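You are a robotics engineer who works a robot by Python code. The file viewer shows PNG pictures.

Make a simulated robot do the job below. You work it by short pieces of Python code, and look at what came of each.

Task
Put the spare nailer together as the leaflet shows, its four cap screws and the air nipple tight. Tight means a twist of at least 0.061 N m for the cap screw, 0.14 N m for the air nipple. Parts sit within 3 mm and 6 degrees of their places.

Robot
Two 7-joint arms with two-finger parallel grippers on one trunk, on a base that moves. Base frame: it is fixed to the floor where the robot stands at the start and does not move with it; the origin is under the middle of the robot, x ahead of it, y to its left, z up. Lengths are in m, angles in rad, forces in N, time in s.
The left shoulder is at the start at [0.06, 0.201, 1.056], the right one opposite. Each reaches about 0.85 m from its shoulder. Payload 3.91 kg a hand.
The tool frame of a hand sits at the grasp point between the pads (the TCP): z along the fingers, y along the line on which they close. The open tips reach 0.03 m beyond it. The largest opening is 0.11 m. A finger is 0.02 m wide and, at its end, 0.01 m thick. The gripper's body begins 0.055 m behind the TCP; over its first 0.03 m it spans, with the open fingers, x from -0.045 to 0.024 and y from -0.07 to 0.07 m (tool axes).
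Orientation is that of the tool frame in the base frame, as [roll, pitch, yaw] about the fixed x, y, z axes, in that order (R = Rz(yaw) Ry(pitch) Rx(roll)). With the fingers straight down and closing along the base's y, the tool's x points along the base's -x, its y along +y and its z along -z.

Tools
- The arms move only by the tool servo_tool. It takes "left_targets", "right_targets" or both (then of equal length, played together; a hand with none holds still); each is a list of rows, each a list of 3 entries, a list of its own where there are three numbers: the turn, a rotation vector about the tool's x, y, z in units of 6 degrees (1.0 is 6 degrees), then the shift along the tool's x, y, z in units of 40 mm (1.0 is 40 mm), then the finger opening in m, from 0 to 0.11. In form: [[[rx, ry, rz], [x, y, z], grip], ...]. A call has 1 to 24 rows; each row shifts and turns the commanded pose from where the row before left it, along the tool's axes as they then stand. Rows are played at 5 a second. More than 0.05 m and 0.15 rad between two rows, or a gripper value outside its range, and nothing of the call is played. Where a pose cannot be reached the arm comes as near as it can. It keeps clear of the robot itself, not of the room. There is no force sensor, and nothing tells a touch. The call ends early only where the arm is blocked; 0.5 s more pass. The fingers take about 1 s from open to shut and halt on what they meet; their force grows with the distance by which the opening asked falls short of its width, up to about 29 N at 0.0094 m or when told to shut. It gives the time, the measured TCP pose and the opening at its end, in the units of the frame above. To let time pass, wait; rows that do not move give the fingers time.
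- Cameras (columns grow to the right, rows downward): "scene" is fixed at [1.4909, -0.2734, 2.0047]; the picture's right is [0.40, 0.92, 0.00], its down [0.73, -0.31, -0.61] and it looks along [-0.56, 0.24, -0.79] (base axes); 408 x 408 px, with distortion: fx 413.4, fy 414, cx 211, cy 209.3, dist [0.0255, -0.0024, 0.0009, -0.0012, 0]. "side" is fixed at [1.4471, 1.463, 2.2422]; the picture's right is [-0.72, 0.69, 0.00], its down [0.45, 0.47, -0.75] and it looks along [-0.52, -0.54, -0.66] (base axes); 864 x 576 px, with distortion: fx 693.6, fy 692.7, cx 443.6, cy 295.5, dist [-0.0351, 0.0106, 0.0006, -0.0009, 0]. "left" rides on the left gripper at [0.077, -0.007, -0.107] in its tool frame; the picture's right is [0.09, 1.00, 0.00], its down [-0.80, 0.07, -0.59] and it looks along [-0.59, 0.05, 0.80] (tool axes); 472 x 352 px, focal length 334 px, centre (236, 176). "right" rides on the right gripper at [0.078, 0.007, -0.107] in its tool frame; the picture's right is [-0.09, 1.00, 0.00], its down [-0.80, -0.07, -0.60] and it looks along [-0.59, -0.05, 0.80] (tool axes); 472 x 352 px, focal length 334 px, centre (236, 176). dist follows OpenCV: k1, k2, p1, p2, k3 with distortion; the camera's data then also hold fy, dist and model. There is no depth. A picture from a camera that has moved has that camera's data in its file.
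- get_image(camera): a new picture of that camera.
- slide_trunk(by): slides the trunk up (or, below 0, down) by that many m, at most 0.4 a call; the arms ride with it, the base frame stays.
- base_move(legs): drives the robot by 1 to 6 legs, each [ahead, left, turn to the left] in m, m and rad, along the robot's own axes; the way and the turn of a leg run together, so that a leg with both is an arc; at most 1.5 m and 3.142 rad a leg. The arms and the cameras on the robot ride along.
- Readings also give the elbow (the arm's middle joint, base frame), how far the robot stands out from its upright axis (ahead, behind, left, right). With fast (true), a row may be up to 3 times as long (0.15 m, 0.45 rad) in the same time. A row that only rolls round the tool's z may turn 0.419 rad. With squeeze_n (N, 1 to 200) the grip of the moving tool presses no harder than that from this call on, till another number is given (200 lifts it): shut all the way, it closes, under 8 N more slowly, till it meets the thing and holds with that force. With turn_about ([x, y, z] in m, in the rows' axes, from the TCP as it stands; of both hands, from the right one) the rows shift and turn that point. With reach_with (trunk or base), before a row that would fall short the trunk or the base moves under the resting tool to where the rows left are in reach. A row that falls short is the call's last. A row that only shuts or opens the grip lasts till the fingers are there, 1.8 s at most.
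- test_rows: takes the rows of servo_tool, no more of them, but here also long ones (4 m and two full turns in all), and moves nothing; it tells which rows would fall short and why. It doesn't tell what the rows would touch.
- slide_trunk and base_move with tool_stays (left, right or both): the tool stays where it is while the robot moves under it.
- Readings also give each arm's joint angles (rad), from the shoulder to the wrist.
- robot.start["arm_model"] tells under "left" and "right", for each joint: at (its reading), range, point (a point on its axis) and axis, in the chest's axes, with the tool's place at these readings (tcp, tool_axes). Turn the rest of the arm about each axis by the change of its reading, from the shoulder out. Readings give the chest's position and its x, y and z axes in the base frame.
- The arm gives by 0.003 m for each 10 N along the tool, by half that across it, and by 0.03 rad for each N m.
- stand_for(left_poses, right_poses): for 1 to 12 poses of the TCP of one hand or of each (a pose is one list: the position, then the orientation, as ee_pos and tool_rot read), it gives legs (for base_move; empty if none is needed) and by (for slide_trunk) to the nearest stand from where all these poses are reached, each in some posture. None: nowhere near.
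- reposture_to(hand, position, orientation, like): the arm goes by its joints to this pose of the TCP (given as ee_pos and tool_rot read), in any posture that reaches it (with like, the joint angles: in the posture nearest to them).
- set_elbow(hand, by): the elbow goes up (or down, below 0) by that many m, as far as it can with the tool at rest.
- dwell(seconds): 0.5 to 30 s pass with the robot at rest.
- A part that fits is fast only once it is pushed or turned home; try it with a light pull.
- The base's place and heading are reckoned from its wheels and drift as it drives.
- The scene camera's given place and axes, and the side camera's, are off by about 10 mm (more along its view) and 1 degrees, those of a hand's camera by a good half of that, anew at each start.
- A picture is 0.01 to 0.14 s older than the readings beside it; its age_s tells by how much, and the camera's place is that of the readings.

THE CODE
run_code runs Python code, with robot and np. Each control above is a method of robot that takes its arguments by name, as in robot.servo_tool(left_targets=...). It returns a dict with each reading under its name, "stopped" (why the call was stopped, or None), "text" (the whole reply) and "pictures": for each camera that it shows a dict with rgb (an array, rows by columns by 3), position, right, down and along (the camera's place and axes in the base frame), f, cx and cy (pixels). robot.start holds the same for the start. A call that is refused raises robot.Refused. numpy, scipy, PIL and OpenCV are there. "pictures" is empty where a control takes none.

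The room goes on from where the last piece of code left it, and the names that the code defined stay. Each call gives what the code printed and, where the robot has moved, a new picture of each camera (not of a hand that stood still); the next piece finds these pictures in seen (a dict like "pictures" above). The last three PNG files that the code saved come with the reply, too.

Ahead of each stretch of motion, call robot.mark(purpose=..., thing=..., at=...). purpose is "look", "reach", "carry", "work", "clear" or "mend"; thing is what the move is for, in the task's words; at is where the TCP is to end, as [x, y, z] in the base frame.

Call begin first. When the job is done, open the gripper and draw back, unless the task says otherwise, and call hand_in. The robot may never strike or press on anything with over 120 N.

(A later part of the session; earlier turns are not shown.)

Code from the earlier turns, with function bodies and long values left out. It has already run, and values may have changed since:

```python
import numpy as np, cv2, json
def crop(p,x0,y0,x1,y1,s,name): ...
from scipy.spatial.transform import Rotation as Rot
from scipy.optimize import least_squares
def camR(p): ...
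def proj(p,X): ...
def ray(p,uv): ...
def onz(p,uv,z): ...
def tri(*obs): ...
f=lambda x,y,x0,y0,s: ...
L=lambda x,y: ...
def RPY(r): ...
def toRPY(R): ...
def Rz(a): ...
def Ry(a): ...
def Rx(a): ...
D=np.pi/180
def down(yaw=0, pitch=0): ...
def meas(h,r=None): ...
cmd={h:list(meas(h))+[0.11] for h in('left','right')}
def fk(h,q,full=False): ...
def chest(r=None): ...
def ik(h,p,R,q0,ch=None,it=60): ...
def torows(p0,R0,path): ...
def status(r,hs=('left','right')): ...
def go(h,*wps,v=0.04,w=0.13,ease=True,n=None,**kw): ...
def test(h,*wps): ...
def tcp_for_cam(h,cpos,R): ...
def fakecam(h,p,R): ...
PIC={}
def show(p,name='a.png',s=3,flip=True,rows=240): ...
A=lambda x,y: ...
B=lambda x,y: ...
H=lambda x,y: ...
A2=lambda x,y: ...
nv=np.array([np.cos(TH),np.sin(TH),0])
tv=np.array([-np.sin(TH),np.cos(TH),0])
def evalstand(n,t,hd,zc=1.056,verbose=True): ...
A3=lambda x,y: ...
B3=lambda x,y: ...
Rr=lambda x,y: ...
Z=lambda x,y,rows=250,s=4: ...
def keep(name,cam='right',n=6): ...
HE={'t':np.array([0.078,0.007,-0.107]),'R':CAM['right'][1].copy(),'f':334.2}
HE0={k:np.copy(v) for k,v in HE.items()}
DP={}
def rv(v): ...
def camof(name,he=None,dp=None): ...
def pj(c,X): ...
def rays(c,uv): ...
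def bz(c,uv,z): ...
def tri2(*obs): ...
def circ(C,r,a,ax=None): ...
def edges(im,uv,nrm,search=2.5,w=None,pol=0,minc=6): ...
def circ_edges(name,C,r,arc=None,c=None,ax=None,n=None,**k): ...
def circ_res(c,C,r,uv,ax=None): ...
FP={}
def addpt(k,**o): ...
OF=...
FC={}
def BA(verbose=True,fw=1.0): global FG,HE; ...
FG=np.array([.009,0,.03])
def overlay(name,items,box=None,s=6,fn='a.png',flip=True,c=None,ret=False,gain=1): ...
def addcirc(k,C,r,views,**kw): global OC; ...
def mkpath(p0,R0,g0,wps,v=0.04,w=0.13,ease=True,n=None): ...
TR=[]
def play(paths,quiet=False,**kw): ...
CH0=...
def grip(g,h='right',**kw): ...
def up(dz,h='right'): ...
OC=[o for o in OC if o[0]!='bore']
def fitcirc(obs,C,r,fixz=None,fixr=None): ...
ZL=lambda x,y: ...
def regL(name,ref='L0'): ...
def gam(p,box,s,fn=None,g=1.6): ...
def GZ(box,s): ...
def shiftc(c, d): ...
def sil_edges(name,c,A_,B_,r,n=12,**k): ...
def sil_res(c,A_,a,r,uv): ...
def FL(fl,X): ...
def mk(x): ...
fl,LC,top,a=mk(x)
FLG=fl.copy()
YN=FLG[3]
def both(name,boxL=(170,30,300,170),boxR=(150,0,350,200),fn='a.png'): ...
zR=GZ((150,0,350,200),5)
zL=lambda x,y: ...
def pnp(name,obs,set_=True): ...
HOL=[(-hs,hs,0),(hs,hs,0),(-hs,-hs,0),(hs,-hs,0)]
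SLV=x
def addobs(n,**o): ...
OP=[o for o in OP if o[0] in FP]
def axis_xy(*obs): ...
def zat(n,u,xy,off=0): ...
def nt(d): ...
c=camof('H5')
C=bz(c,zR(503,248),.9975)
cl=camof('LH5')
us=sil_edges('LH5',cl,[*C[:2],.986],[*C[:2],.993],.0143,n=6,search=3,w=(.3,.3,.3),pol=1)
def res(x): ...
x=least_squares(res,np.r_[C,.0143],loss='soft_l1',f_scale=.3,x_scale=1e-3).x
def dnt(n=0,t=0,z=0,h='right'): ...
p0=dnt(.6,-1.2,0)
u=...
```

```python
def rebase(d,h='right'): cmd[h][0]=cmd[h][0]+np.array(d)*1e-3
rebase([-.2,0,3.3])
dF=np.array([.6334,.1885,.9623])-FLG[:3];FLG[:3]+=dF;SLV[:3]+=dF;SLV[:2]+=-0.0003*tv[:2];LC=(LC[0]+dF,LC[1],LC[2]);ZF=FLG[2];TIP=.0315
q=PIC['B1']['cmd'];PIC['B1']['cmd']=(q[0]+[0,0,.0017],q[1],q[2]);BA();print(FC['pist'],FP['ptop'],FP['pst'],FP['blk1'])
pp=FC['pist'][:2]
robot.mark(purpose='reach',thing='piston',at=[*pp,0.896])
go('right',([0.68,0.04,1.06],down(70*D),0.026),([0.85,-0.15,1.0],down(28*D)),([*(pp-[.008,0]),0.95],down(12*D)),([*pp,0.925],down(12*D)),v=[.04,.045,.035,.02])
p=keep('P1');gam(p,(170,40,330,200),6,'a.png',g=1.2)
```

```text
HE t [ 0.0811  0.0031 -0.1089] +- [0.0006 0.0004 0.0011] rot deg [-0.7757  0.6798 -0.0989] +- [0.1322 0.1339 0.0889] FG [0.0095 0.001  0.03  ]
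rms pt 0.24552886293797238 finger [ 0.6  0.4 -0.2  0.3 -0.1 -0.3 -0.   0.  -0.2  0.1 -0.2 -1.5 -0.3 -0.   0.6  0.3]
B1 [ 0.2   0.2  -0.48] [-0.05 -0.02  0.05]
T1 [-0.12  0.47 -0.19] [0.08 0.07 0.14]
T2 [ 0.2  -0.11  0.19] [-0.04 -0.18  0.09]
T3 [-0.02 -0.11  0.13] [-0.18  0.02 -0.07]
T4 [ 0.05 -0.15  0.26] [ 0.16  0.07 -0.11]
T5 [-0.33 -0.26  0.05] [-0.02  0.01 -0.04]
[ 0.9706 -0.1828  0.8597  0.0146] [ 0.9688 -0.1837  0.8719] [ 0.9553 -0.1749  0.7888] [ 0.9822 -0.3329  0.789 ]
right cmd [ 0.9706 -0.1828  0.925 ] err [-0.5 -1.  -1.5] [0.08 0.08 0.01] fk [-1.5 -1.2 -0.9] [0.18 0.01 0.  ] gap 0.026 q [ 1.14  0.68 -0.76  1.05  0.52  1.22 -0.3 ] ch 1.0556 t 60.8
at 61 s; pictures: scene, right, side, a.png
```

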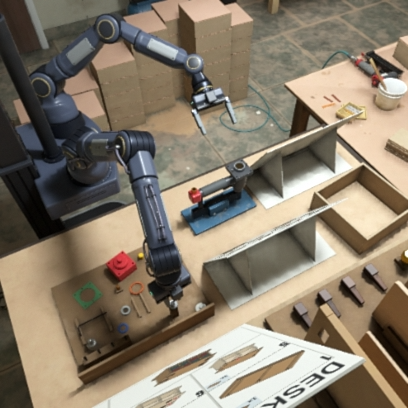

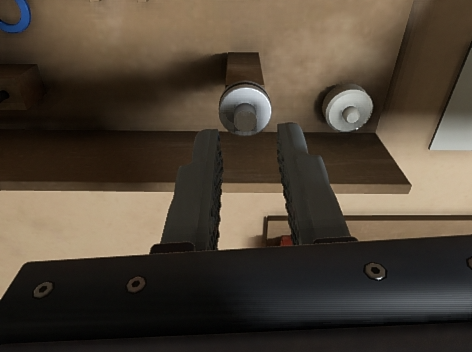

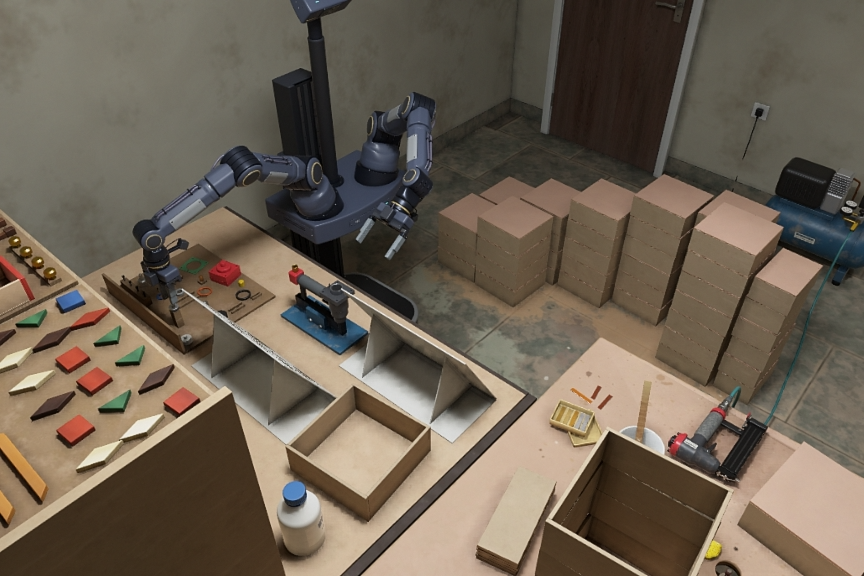

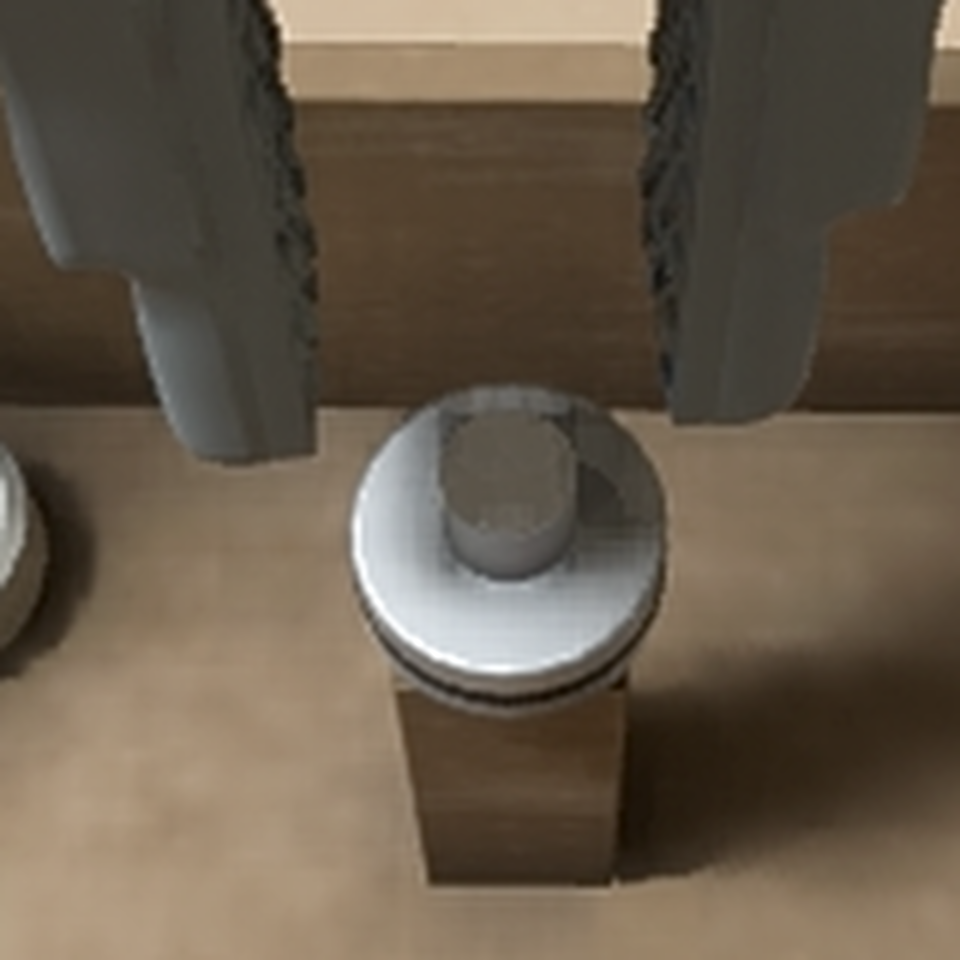

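```python
zP=GZ((170,40,330,200),6)
OP+=[('pst','P1',zP(428,885)),('pst2','P1',zP(614,883)),('ptop','P1',zP(507,470))]
C=bz(camof('P1'),zP(507,528),.860);OC.append(('pist','P1',circ_edges('P1',C,.0146,search=2,w=(.3,.3,.3),pol=-1,arc=(-100,100))))
C=bz(camof('P1'),np.array([348.5,110.5]),.803);FC['valve']=np.r_[C,.0165]
for n,uu in(('P1',np.array([348.5,110.5])),('T1',Z(439,205)),('T2',Z(385,190))):
    C=bz(camof(n),np.array(uu),.803);OC.append(('valve',n,circ_edges(n,C,.0168,search=2,w=(.3,.3,.3),pol=-1,arc=(30,330))))
src=open('/dev/null')
import inspect,types
SIGP=np.array([1e-3,1e-3,1.5e-3,.002,.002,.002])
def BA(verbose=True,fw=1.0):
    global HE,FG
    names=sorted({o[1] for o in OP}|{o[1] for o in OC});names=[n for n in names if PIC[n]['cam']=='right']
    kp=list(FP);kc=list(FC)
    x0=np.r_[HE['t'],Rot.from_matrix(HE['R']@HE0['R'].T).as_rotvec(),FG,np.ravel([DP.get(n,np.zeros(6)) for n in names]),np.ravel([FP[k] for k in kp]),np.ravel([FC[k] for k in kc])]
    def un(x):
        he={'t':x[:3],'R':rv(x[3:6])@HE0['R'],'f':334.2};i=9
        dp={n:x[i+6*j:i+6*j+6] for j,n in enumerate(names)};i+=6*len(names)
        fp={k:x[i+3*j:i+3*j+3] for j,k in enumerate(kp)};i+=3*len(kp)
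        fc={k:x[i+4*j:i+4*j+4] for j,k in enumerate(kc)}
        return he,x[6:9],dp,fp,fc
    def res(x,sep=False):
        he,fg,dp,fp,fc=un(x);cs={n:camof(n,he,dp[n]) for n in names}
        a=[(pj(cs[n],fp[k])[0]-u)/0.35 for k,n,u in OP]
        b=[circ_res(cs[n],fc[k],fc[k][3],u)/0.3*min(1,(12/len(u))**.5) for k,n,u in OC]
        ct=(he['t'],he['R'],he['f'])
        c=[(pj(ct,[np.sign(s[0])*fg[0],s[1]*(g/2+fg[1]),fg[2]])[0]-u)/0.4*fw for s,g,u in OF]
        pr=[(x[:3]-HE0['t'])/0.006,x[3:6]/0.012,(fg-[.009,0,.03])/[.001,.0005,.0002]]+[dp[n]/SIGP for n in names]
        if sep: return a,b,c
        return np.concatenate(a+b+c+pr)
    s=least_squares(res,x0,loss='soft_l1',f_scale=2,x_scale='jac',max_nfev=25)
    HE,FG,dp,fp,fc=un(s.x);DP.update(dp);FP.update(fp);FC.update(fc)
    cov=np.linalg.pinv(s.jac.T@s.jac);sg=np.sqrt(np.diag(cov))
    if verbose:
        a,b,c=res(s.x,True)
        print('HE t',HE['t'],'+-',sg[:3],'rot deg',s.x[3:6]/D,'+-',sg[3:6]/D,'FG',FG,'rms pt',np.sqrt(np.mean(np.square(a)))*.35)
        for j,n in enumerate(names): print(n,np.round(dp[n][:3]*1e3,2),np.round(dp[n][3:]/D,2),np.round(sg[9+6*j:12+6*j]*1e3,1))
BA();print(FC['pist'],FP['ptop'],FP['pst'],FC['valve'])
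overlay('P1',[('c',FC[k],FC[k][3]) for k in('pist','valve')]+[('c',FP['ptop'],.006),('c',[*FC['pist'][:2],FC['pist'][2]-.011],.0146)],box=(205,45,385,145),s=9)
```

```text
HE t [ 0.081   0.0037 -0.1088] +- [0.0007 0.0006 0.001 ] rot deg [-0.7898  0.8648 -0.075 ] +- [0.1942 0.1791 0.0899] FG [0.0095 0.001  0.03  ] rms pt 0.25185821359858107
B1 [ 0.22 -0.25 -0.41] [-0.07 -0.01  0.06] [0.6 0.6 0.8]
P1 [ 0.03  0.62 -1.98] [-0.12 -0.02 -0.07] [0.6 0.5 0.9]
T1 [0.06 1.03 0.09] [0.1  0.06 0.13] [0.8 0.8 1.1]
T2 [ 0.33 -0.09  0.77] [ 0.04 -0.14  0.09] [0.6 0.6 0.8]
T3 [-0.05 -0.3   0.15] [-0.17 -0.   -0.06] [0.5 0.4 0.7]
T4 [ 0.04 -0.51  0.65] [ 0.22  0.08 -0.1 ] [0.5 0.5 0.7]
T5 [-0.67 -0.39  0.45] [-0.02 -0.   -0.01] [0.8 0.6 1. ]
[ 0.9687 -0.1838  0.862   0.0144] [ 0.9696 -0.1837  0.8711] [ 0.9555 -0.1753  0.7886] [ 0.987  -0.1027  0.7999  0.017 ]
at 61 s; pictures: a.png
```

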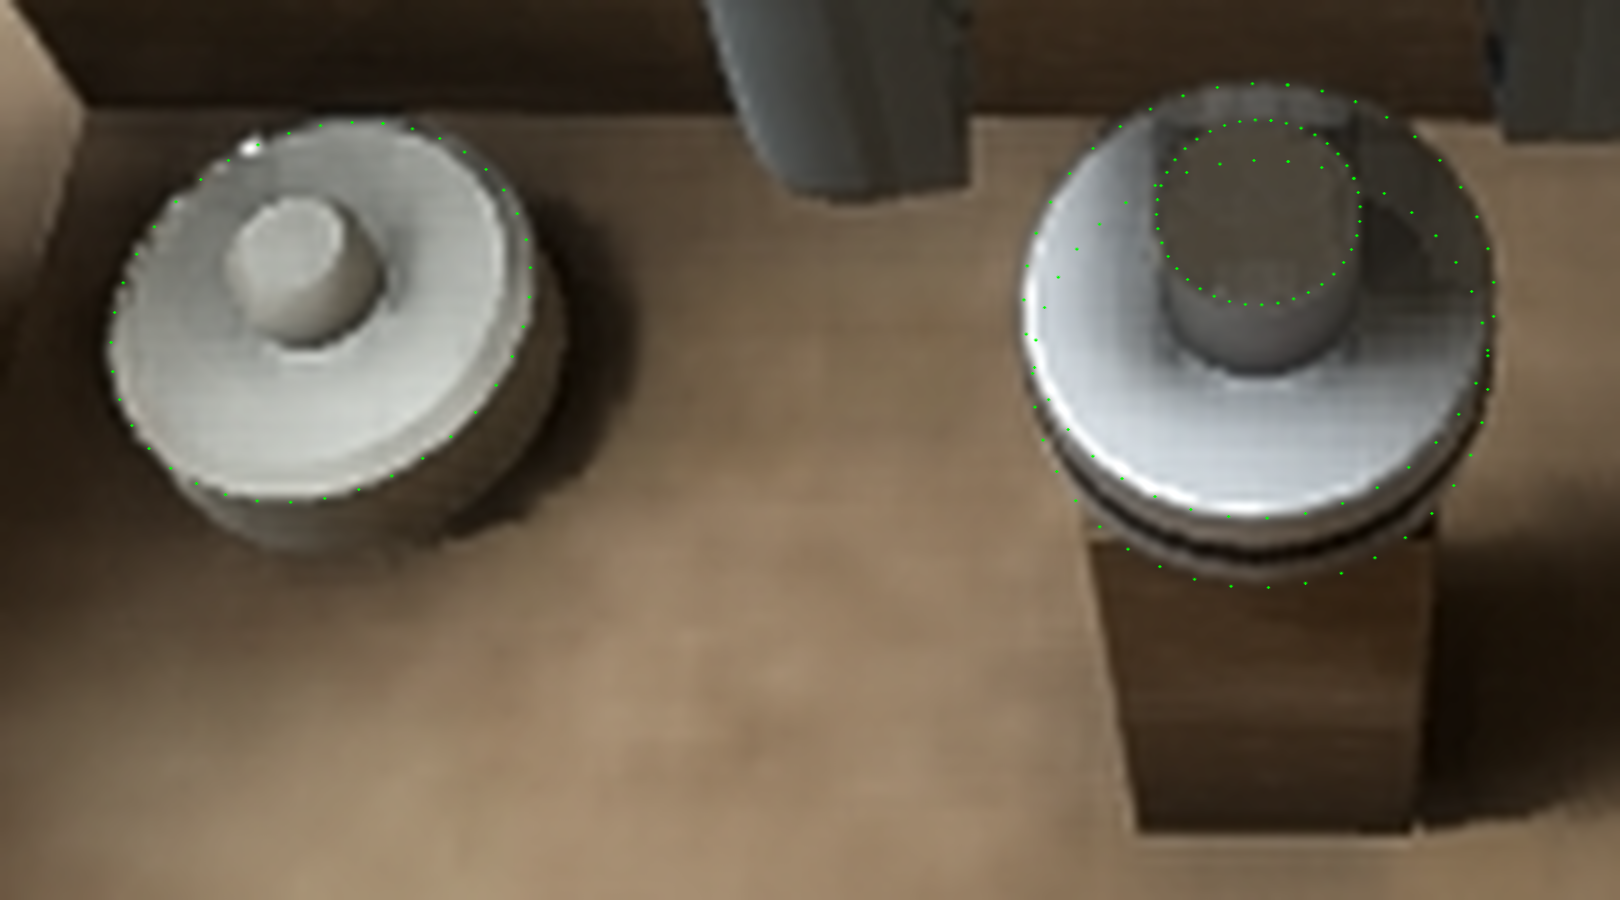

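```python
rebase([0,0,-2.0]);q=PIC['P1']['cmd'];PIC['P1']['cmd']=(q[0]+[0,0,-.002],q[1],q[2]);DP['P1'][2]+=.002
pg=np.array([0.9691,-0.1843,0.895])
go('right',(pg+[0,0,.012],None),(pg,None),v=[.015,.008],quiet=True)
grip(0.0,squeeze_n=20)
keep('P2')
robot.mark(purpose='carry',thing='piston',at=[*SLV[:2],1.009])
go('right',(pg+[0,0,.04],None),(pg+[0,0,.08],None),([0.95,-0.18,1.01],down(15*D)),([0.83,-0.14,1.08],down(35*D)),([0.69,0.05,1.11],down(70*D)),([*SLV[:2],1.105],down(YN)),([*SLV[:2],1.092],down(YN)),v=[.02,.025,.035,.045,.045,.035,.012])
both('H8',boxL=(170,30,300,200))
```

```text
right cmd [ 0.9691 -0.1843  0.895 ] err [ 0.7 -1.   0.1] [ 0.27 -0.    0.07] fk [-0.8 -0.8  0.6] [ 0.45 -0.04  0.05] gap 0.0108 q [ 1.14  0.73 -0.77  1.07  0.57  1.17 -0.33] ch 1.0560 t 63.2 
right cmd [0.6334 0.1887 1.092 ] err [ 0.6 -0.1  0.1] [ 0.06 -0.03 -0.12] fk [-0.1 -2.6  1.4] [ 0.15  0.02 -0.1 ] gap 0.0106 q [ 0.19  0.5  -0.32  1.02 -0.16  1.48 -0.46] ch 1.0559 t 67.8 
left shift [-0.6981  0.3329]
at 68 s; pictures: scene, right, side, a.png
```

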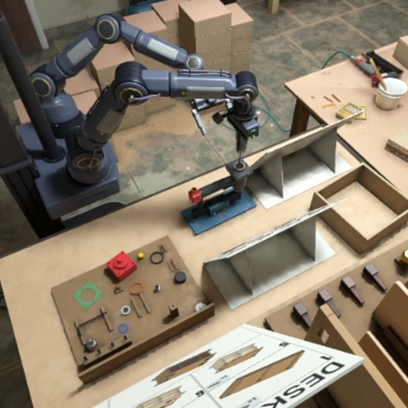

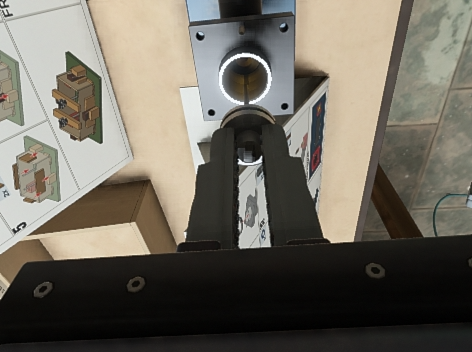

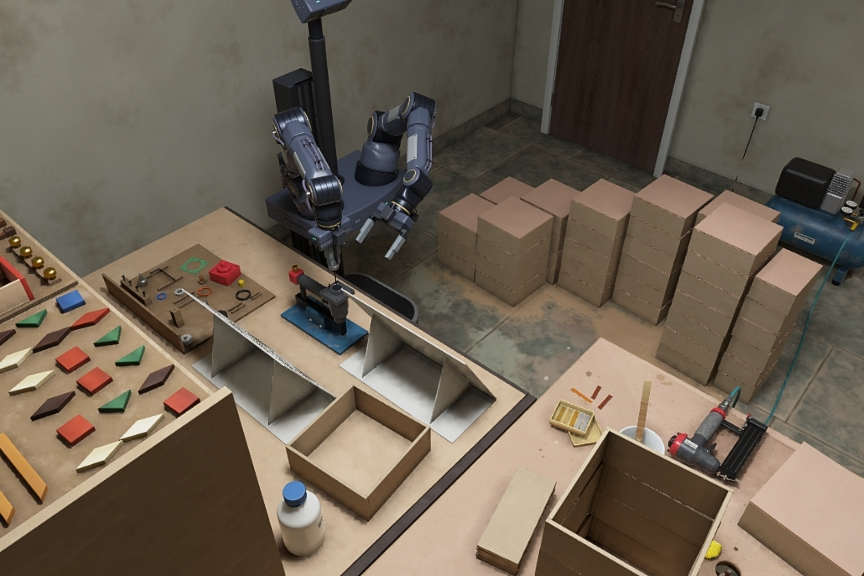

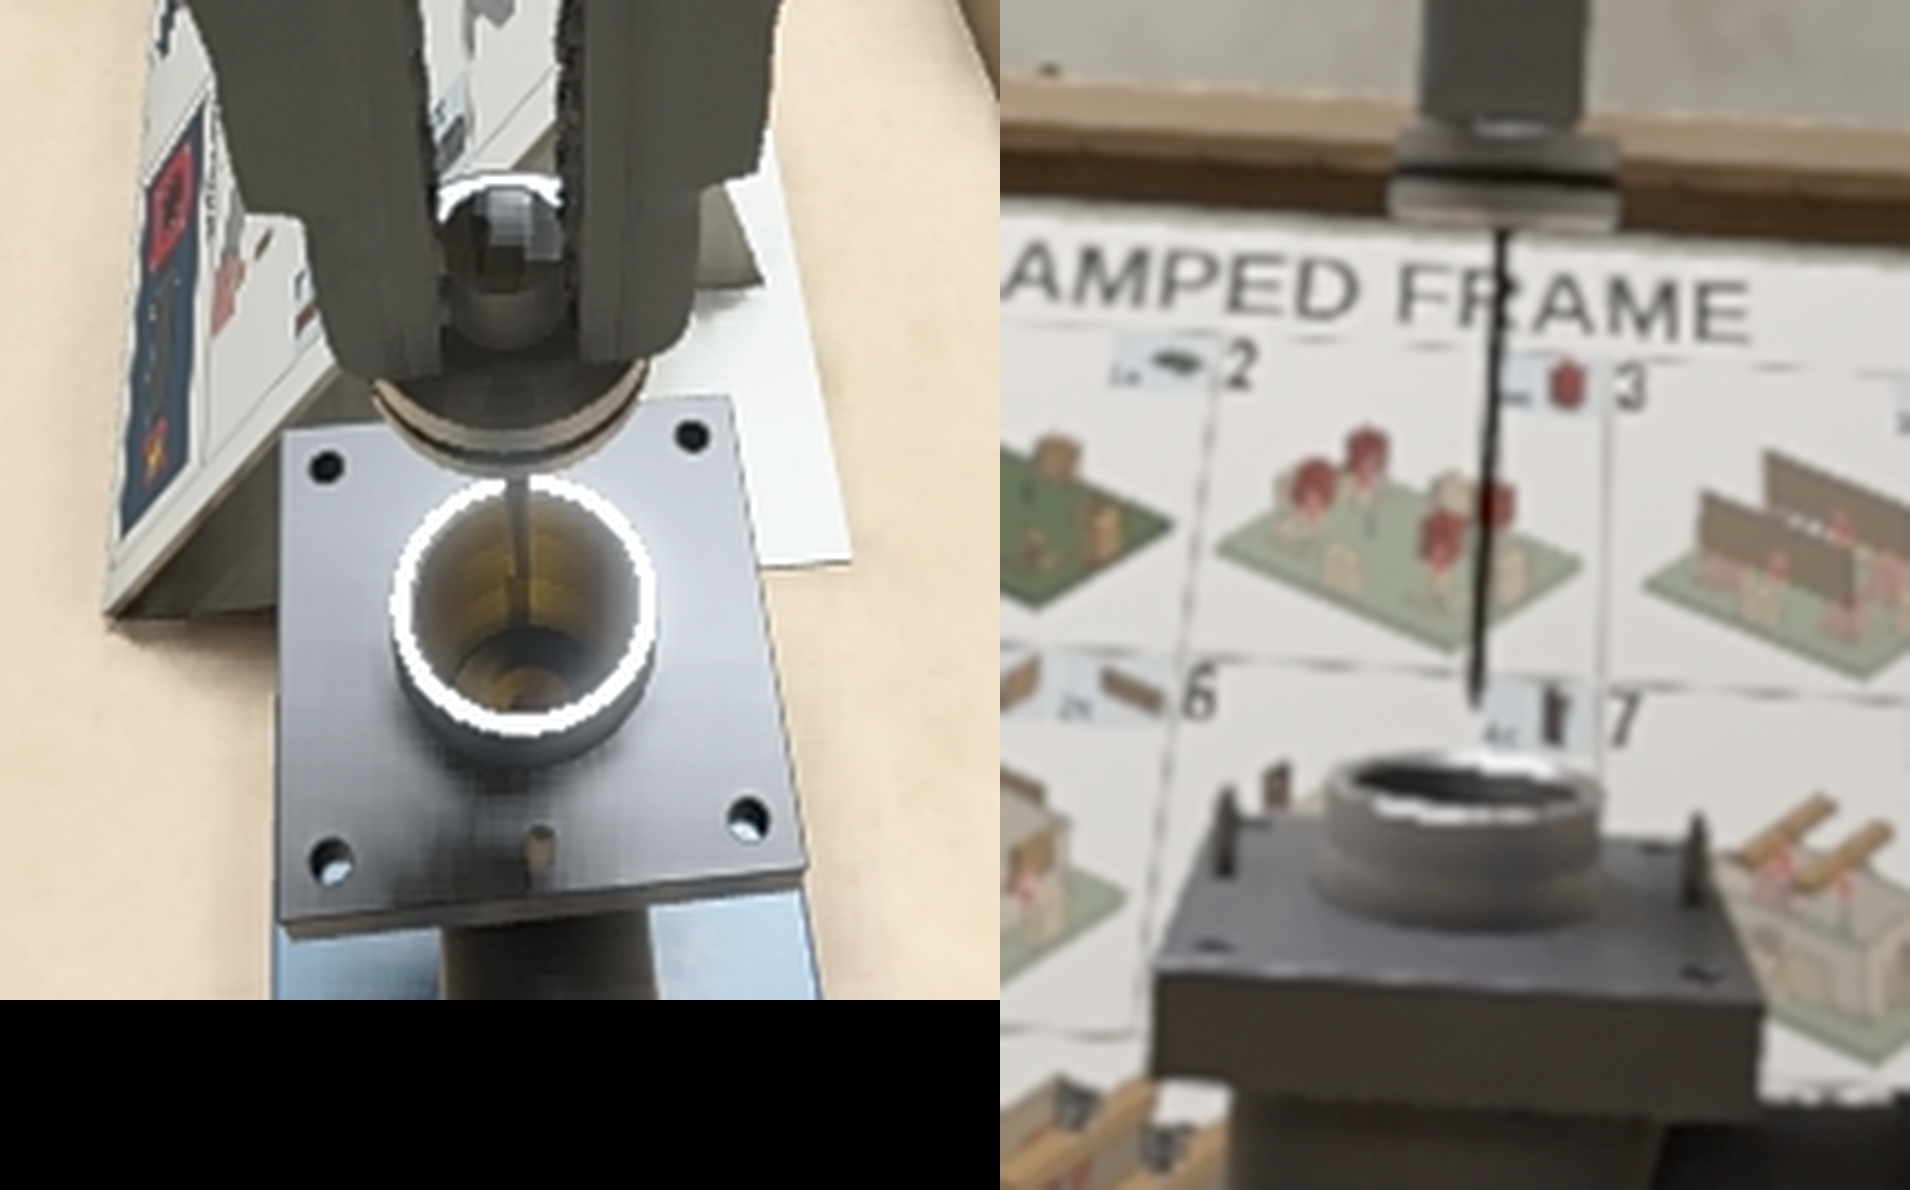

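```python
_z=GZ((170,30,300,200),7);zL2=lambda x,y:_z(x-1000,y)
pnp('H8',[(FL(FLG,X),zR(*u)) for X,u in zip(HOL,((326,467),(692,436),(331,860),(748,819)))])
d=axis_xy(('H8',zR(437,250),zR(568,242)),('LH8',zL2(1391,185),zL2(1619,200)));print('disc',nt(d-SLV[:2]))
print('disc2',nt(axis_xy(('H8',zR(372,392),zR(650,370)),('LH8',zL2(1391,185),zL2(1619,200)))-SLV[:2]))
t_=axis_xy(('H8',zR(511,575),zR(529,573)),('LH8',zL2(1467,680),zL2(1485,680)));print('tip',nt(t_-SLV[:2]),zat('LH8',zL2(1476,705),t_))
print('sleeve',nt(axis_xy(('H8',zR(390,612),zR(657,600)),('LH8',zL2(1324,810),zL2(1600,825)))-SLV[:2]))
print('disc bottom',zat('LH8',zL2(1503,227),d,-.0146),'top',zat('LH8',zL2(1503,135),d,-.0146),'tips',zat('LH8',zL2(1503,118),d,-.012))
```

```text
H8 hand offset mm [-0.64  0.32  0.54] deg [-0.   -0.    0.09] res [ 0.  -0.   0.2 -0.   0.  -0.1 -0.2  0.1]
disc [-1.03 -0.88]
disc2 [-0.74 -0.89]
tip [-0.48 -1.2 ] 0.9861684505272162
sleeve [-0.09 -0.52]
disc bottom 1.0476269276051065 top 1.0588622044797058 tips 1.0610496805497318
at 68 s; pictures: none, as the robot has not moved
```

```python
p0=dnt(.7,.5,0)
go('right',(p0+[0,0,-.015],None),(p0+[0,0,-.055],None),(p0+[0,0,-.067],None),v=[.015,.02,.007])
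both('H9')
```

```text
right cmd [0.6341 0.1893 1.025 ] err [ 2.2 -0.9 -1.4] [ 0.1   0.1  -0.17] fk [ 1.1 -2.1  1.4] [ 0.21  0.01 -0.06] gap 0.0106 q [ 0.21  0.54 -0.36  1.16 -0.13  1.29 -0.48] ch 1.0557 t 69.2 
left shift [-0.5472  0.3084]
at 69 s; pictures: scene, right, side, a.png
```

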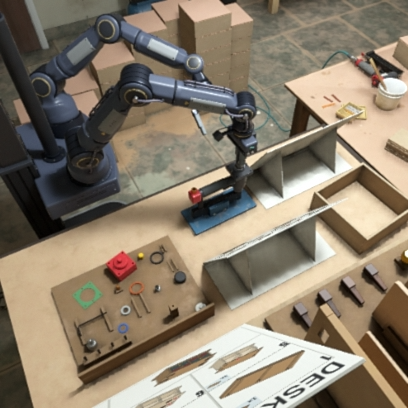

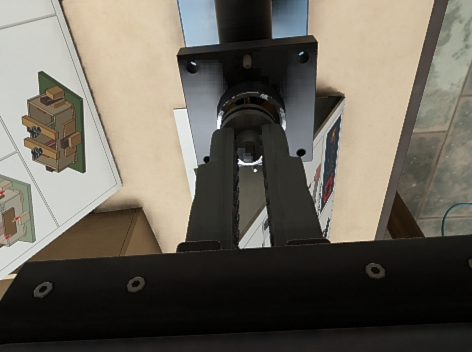

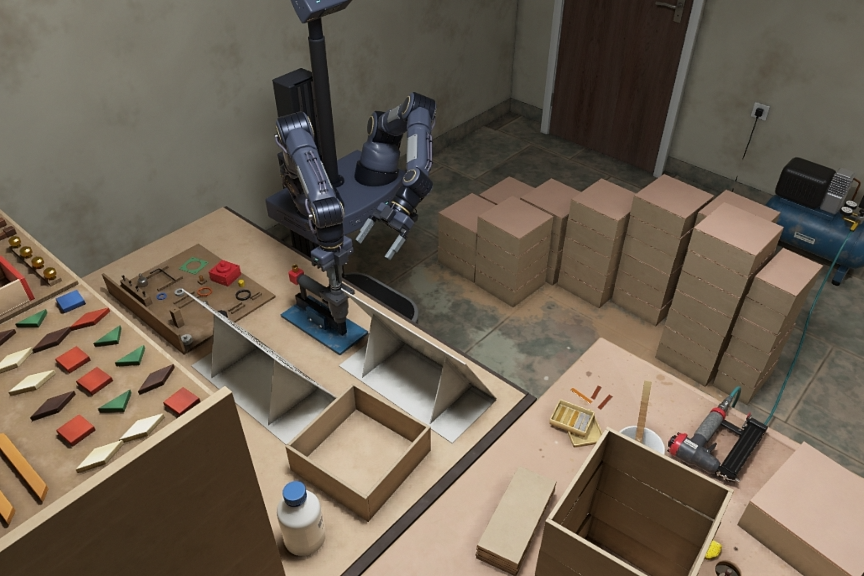

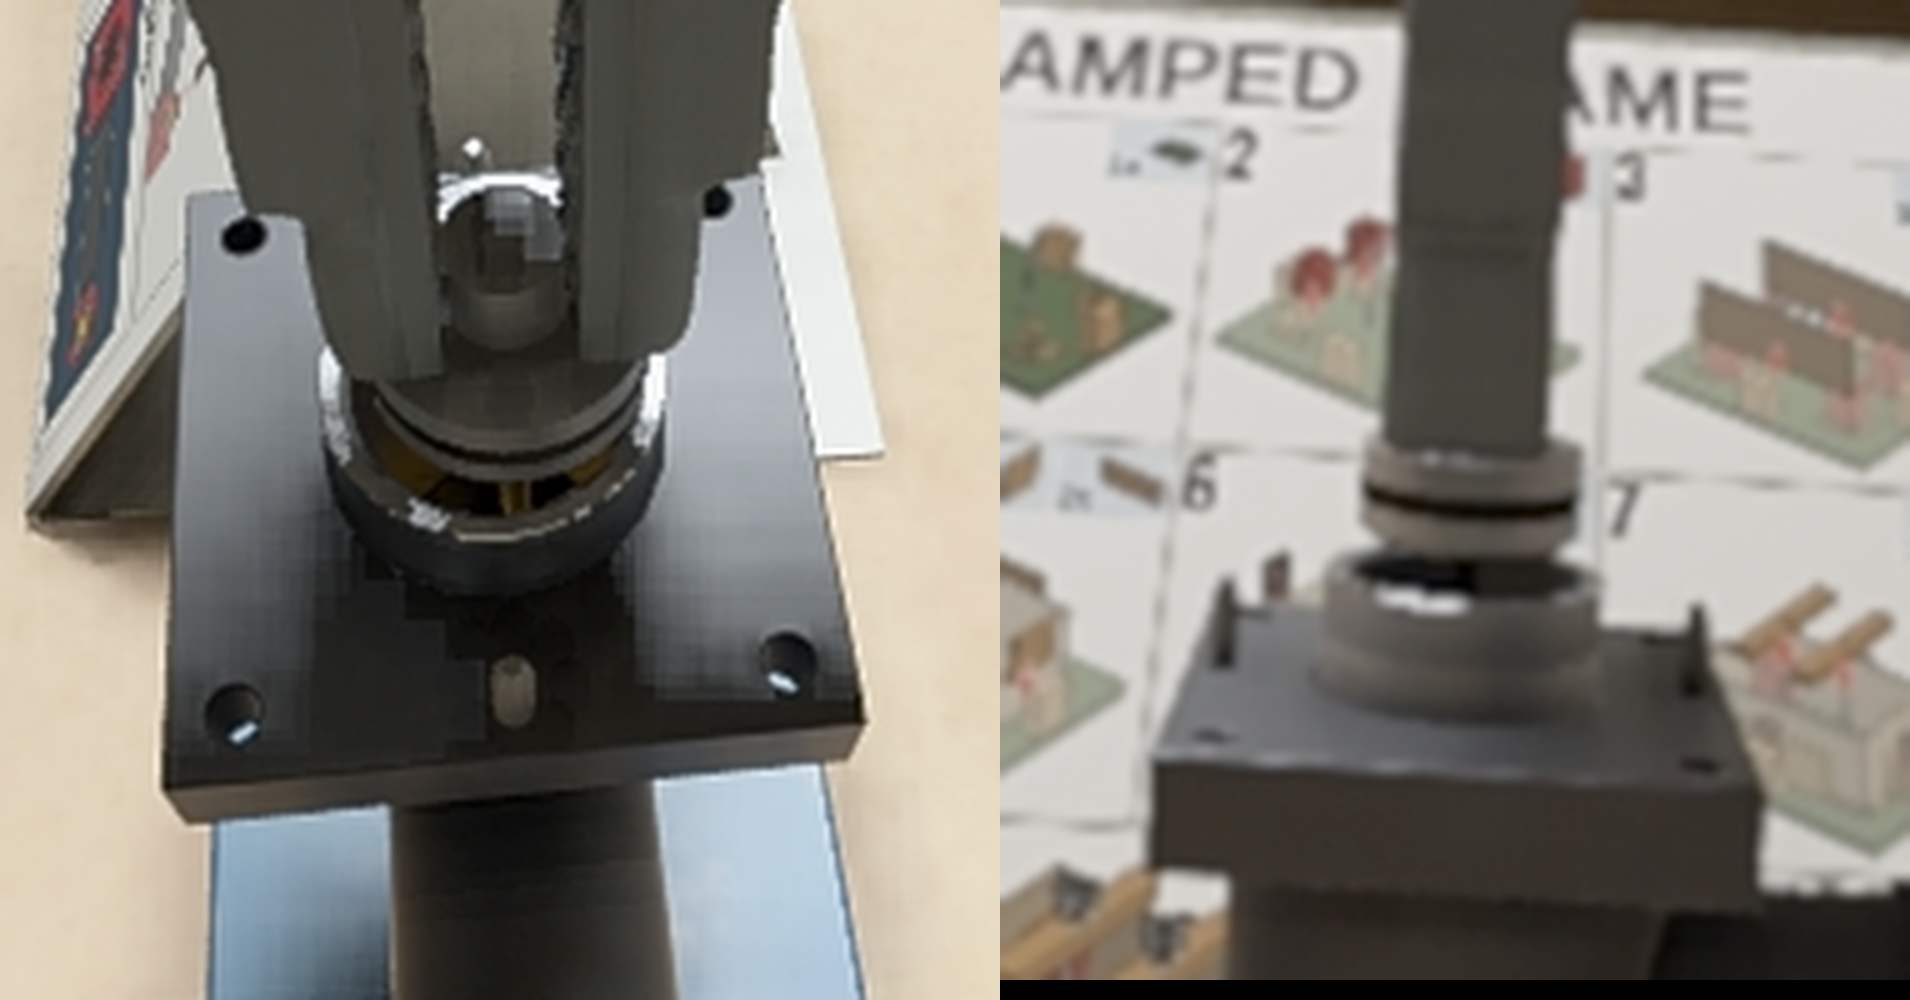

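```python
pnp('H9',[(FL(FLG,X),zR(*u)) for X,u in zip([HOL[0],HOL[2],HOL[3],(-.035,-.035,0),(.035,-.035,0)],((244,235),(235,711),(788,659),(164,789),(866,719)))])
d=axis_xy(('H9',zR(372,392),zR(650,370)),('LH9',zL(1364,490),zL(1579,502)));print('disc',nt(d-SLV[:2]),zat('LH9',zL(1470,558),d,-.0146),'tips',zat('LH9',zL(1465,450),d,-.012))
print('sleeve',nt(axis_xy(('H9',zR(320,400),zR(666,385)),('LH9',zL(1323,605),zL(1599,620)))-SLV[:2]))
```

```text
H9 hand offset mm [ 1.37 -0.22  0.22] deg [-0.01 -0.01  0.02] res [ 0.1 -0.1 -0.  -0.1  0.   0.1  0.   0.1 -0.1 -0.1]
disc [ 1.9  -0.98] 0.9809917235859981 tips 0.9936589491137261
sleeve [ 0.15 -0.56]
at 69 s; pictures: none, as the robot has not moved
```

```python
go('right',(dnt(-1.7,.4,-3),None),n=2)
both('H10')
```

```text
right cmd [0.6324 0.1895 1.022 ] err [2.7 0.5 0.5] [ 0.1   0.1  -0.17] fk [ 1.3 -1.9  2. ] [ 0.2   0.02 -0.11] gap 0.0106 q [ 0.21  0.54 -0.36  1.17 -0.13  1.29 -0.48] ch 1.0557 t 70.1 
left shift [-0.5739  0.3631]
at 70 s; pictures: scene, side, a.png
```

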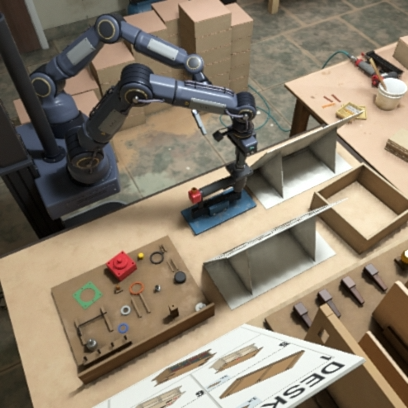

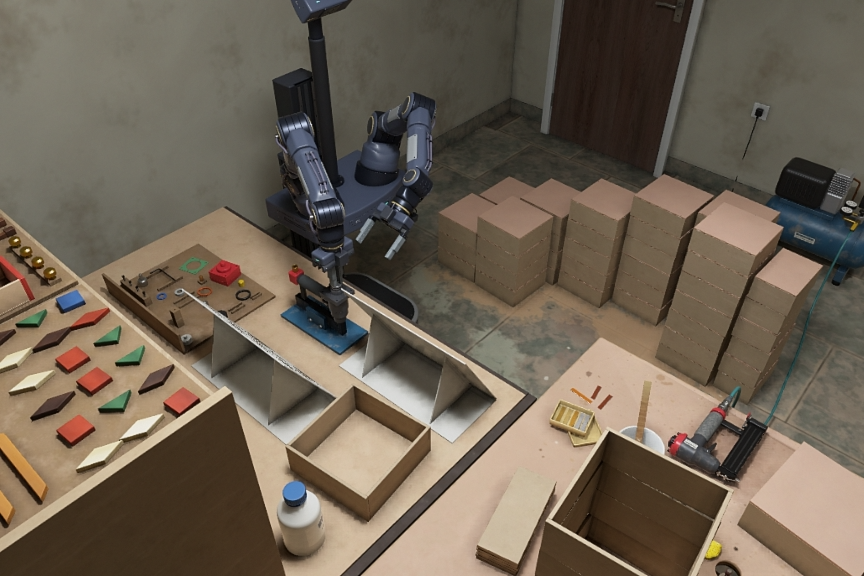

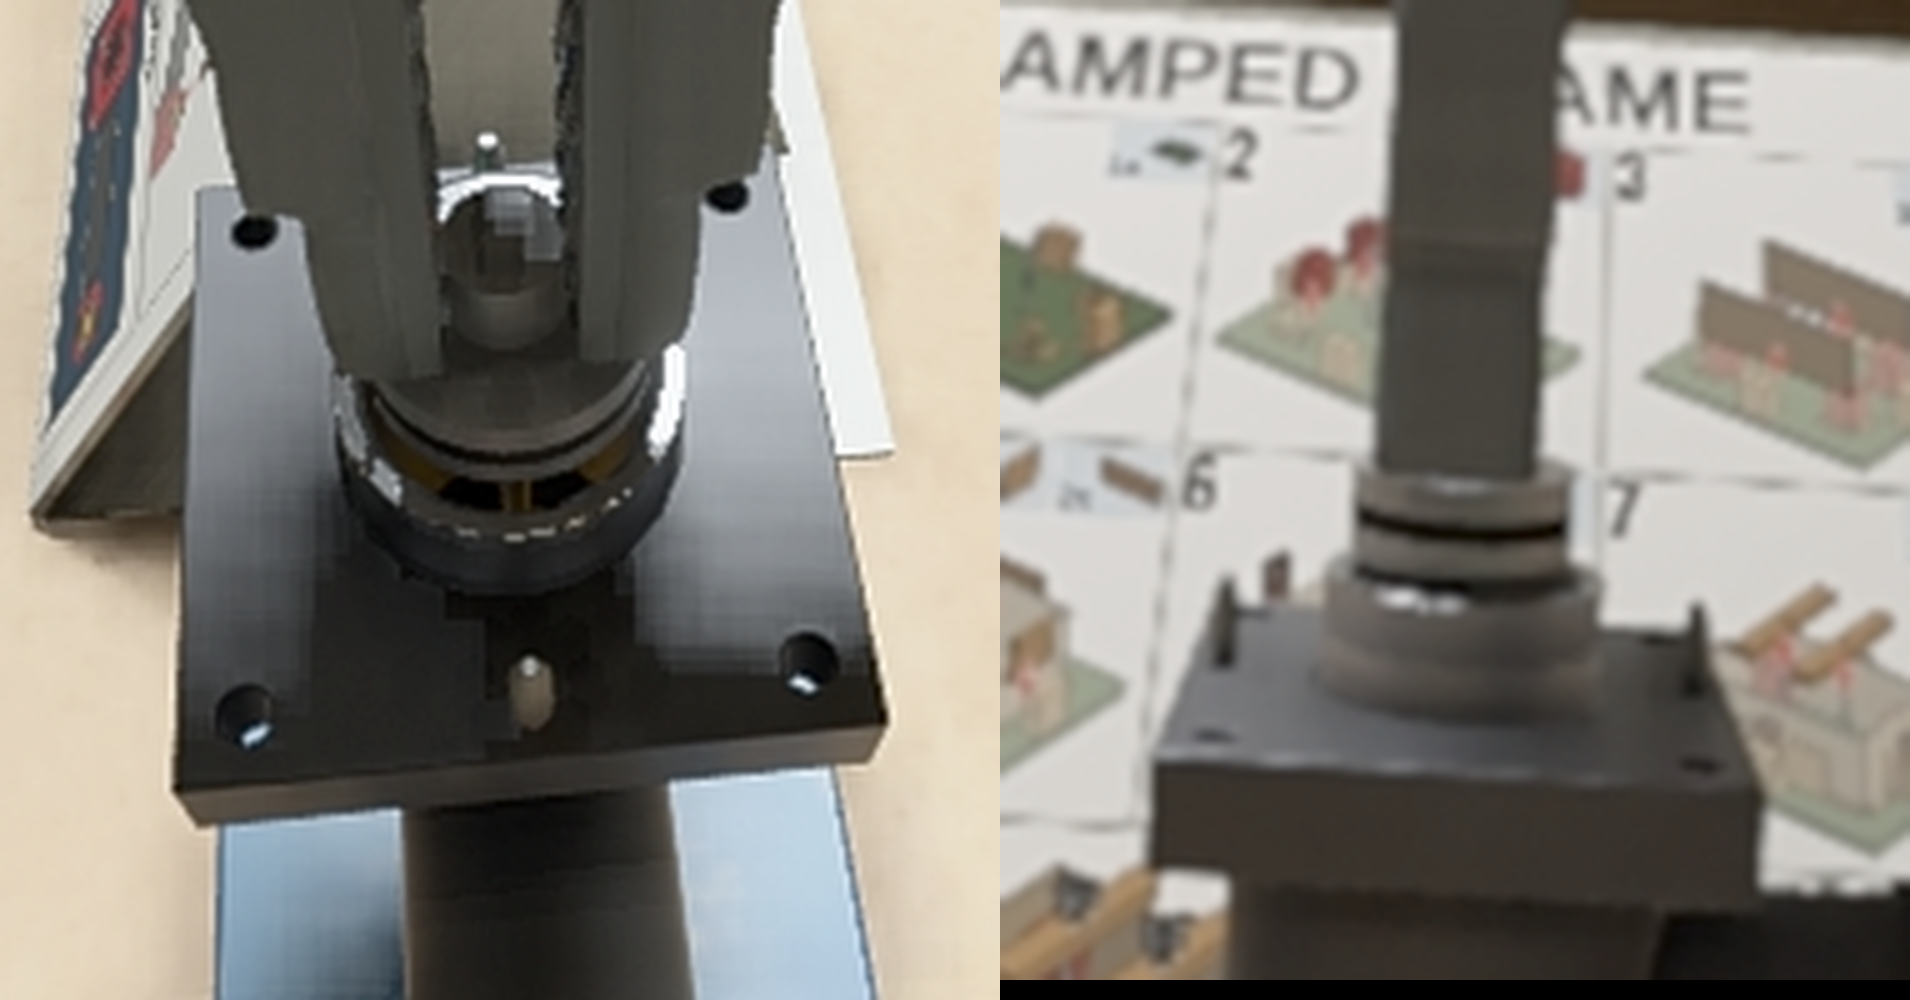

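```python
go('right',(dnt(-.2,-.3,-14),None),v=.004)
both('H11',fn='b.png')
robot.mark(purpose='clear',thing='piston',at=dnt(0,0,50).tolist())
grip(0.02,quiet=True)
go('right',(dnt(0,0,50),None,0.06),v=0.025)
both('H12')
```

```text
right cmd [0.6322 0.1892 1.008 ] err [ 1.6 -0.1  0.8] [ 0.1   0.1  -0.17] fk [ 1.3 -2.5  2.3] [ 0.22 -0.08 -0.07] gap 0.0106 q [ 0.21  0.55 -0.36  1.2  -0.13  1.25 -0.48] ch 1.0557 t 71.3 
left shift [-0.5511  0.3164]
right cmd [0.6322 0.1892 1.058 ] err [ 0.5 -0.1  0.9] [-0.02  0.15 -0.17] fk [ 0.3 -2.3  2.7] [ 0.13  0.16 -0.06] gap 0.0599 q [ 0.19  0.52 -0.36  1.1  -0.13  1.39 -0.48] ch 1.0557 t 73.4 
left shift [-0.616  0.363]
at 73 s; pictures: scene, right, side, b.png, a.png
```

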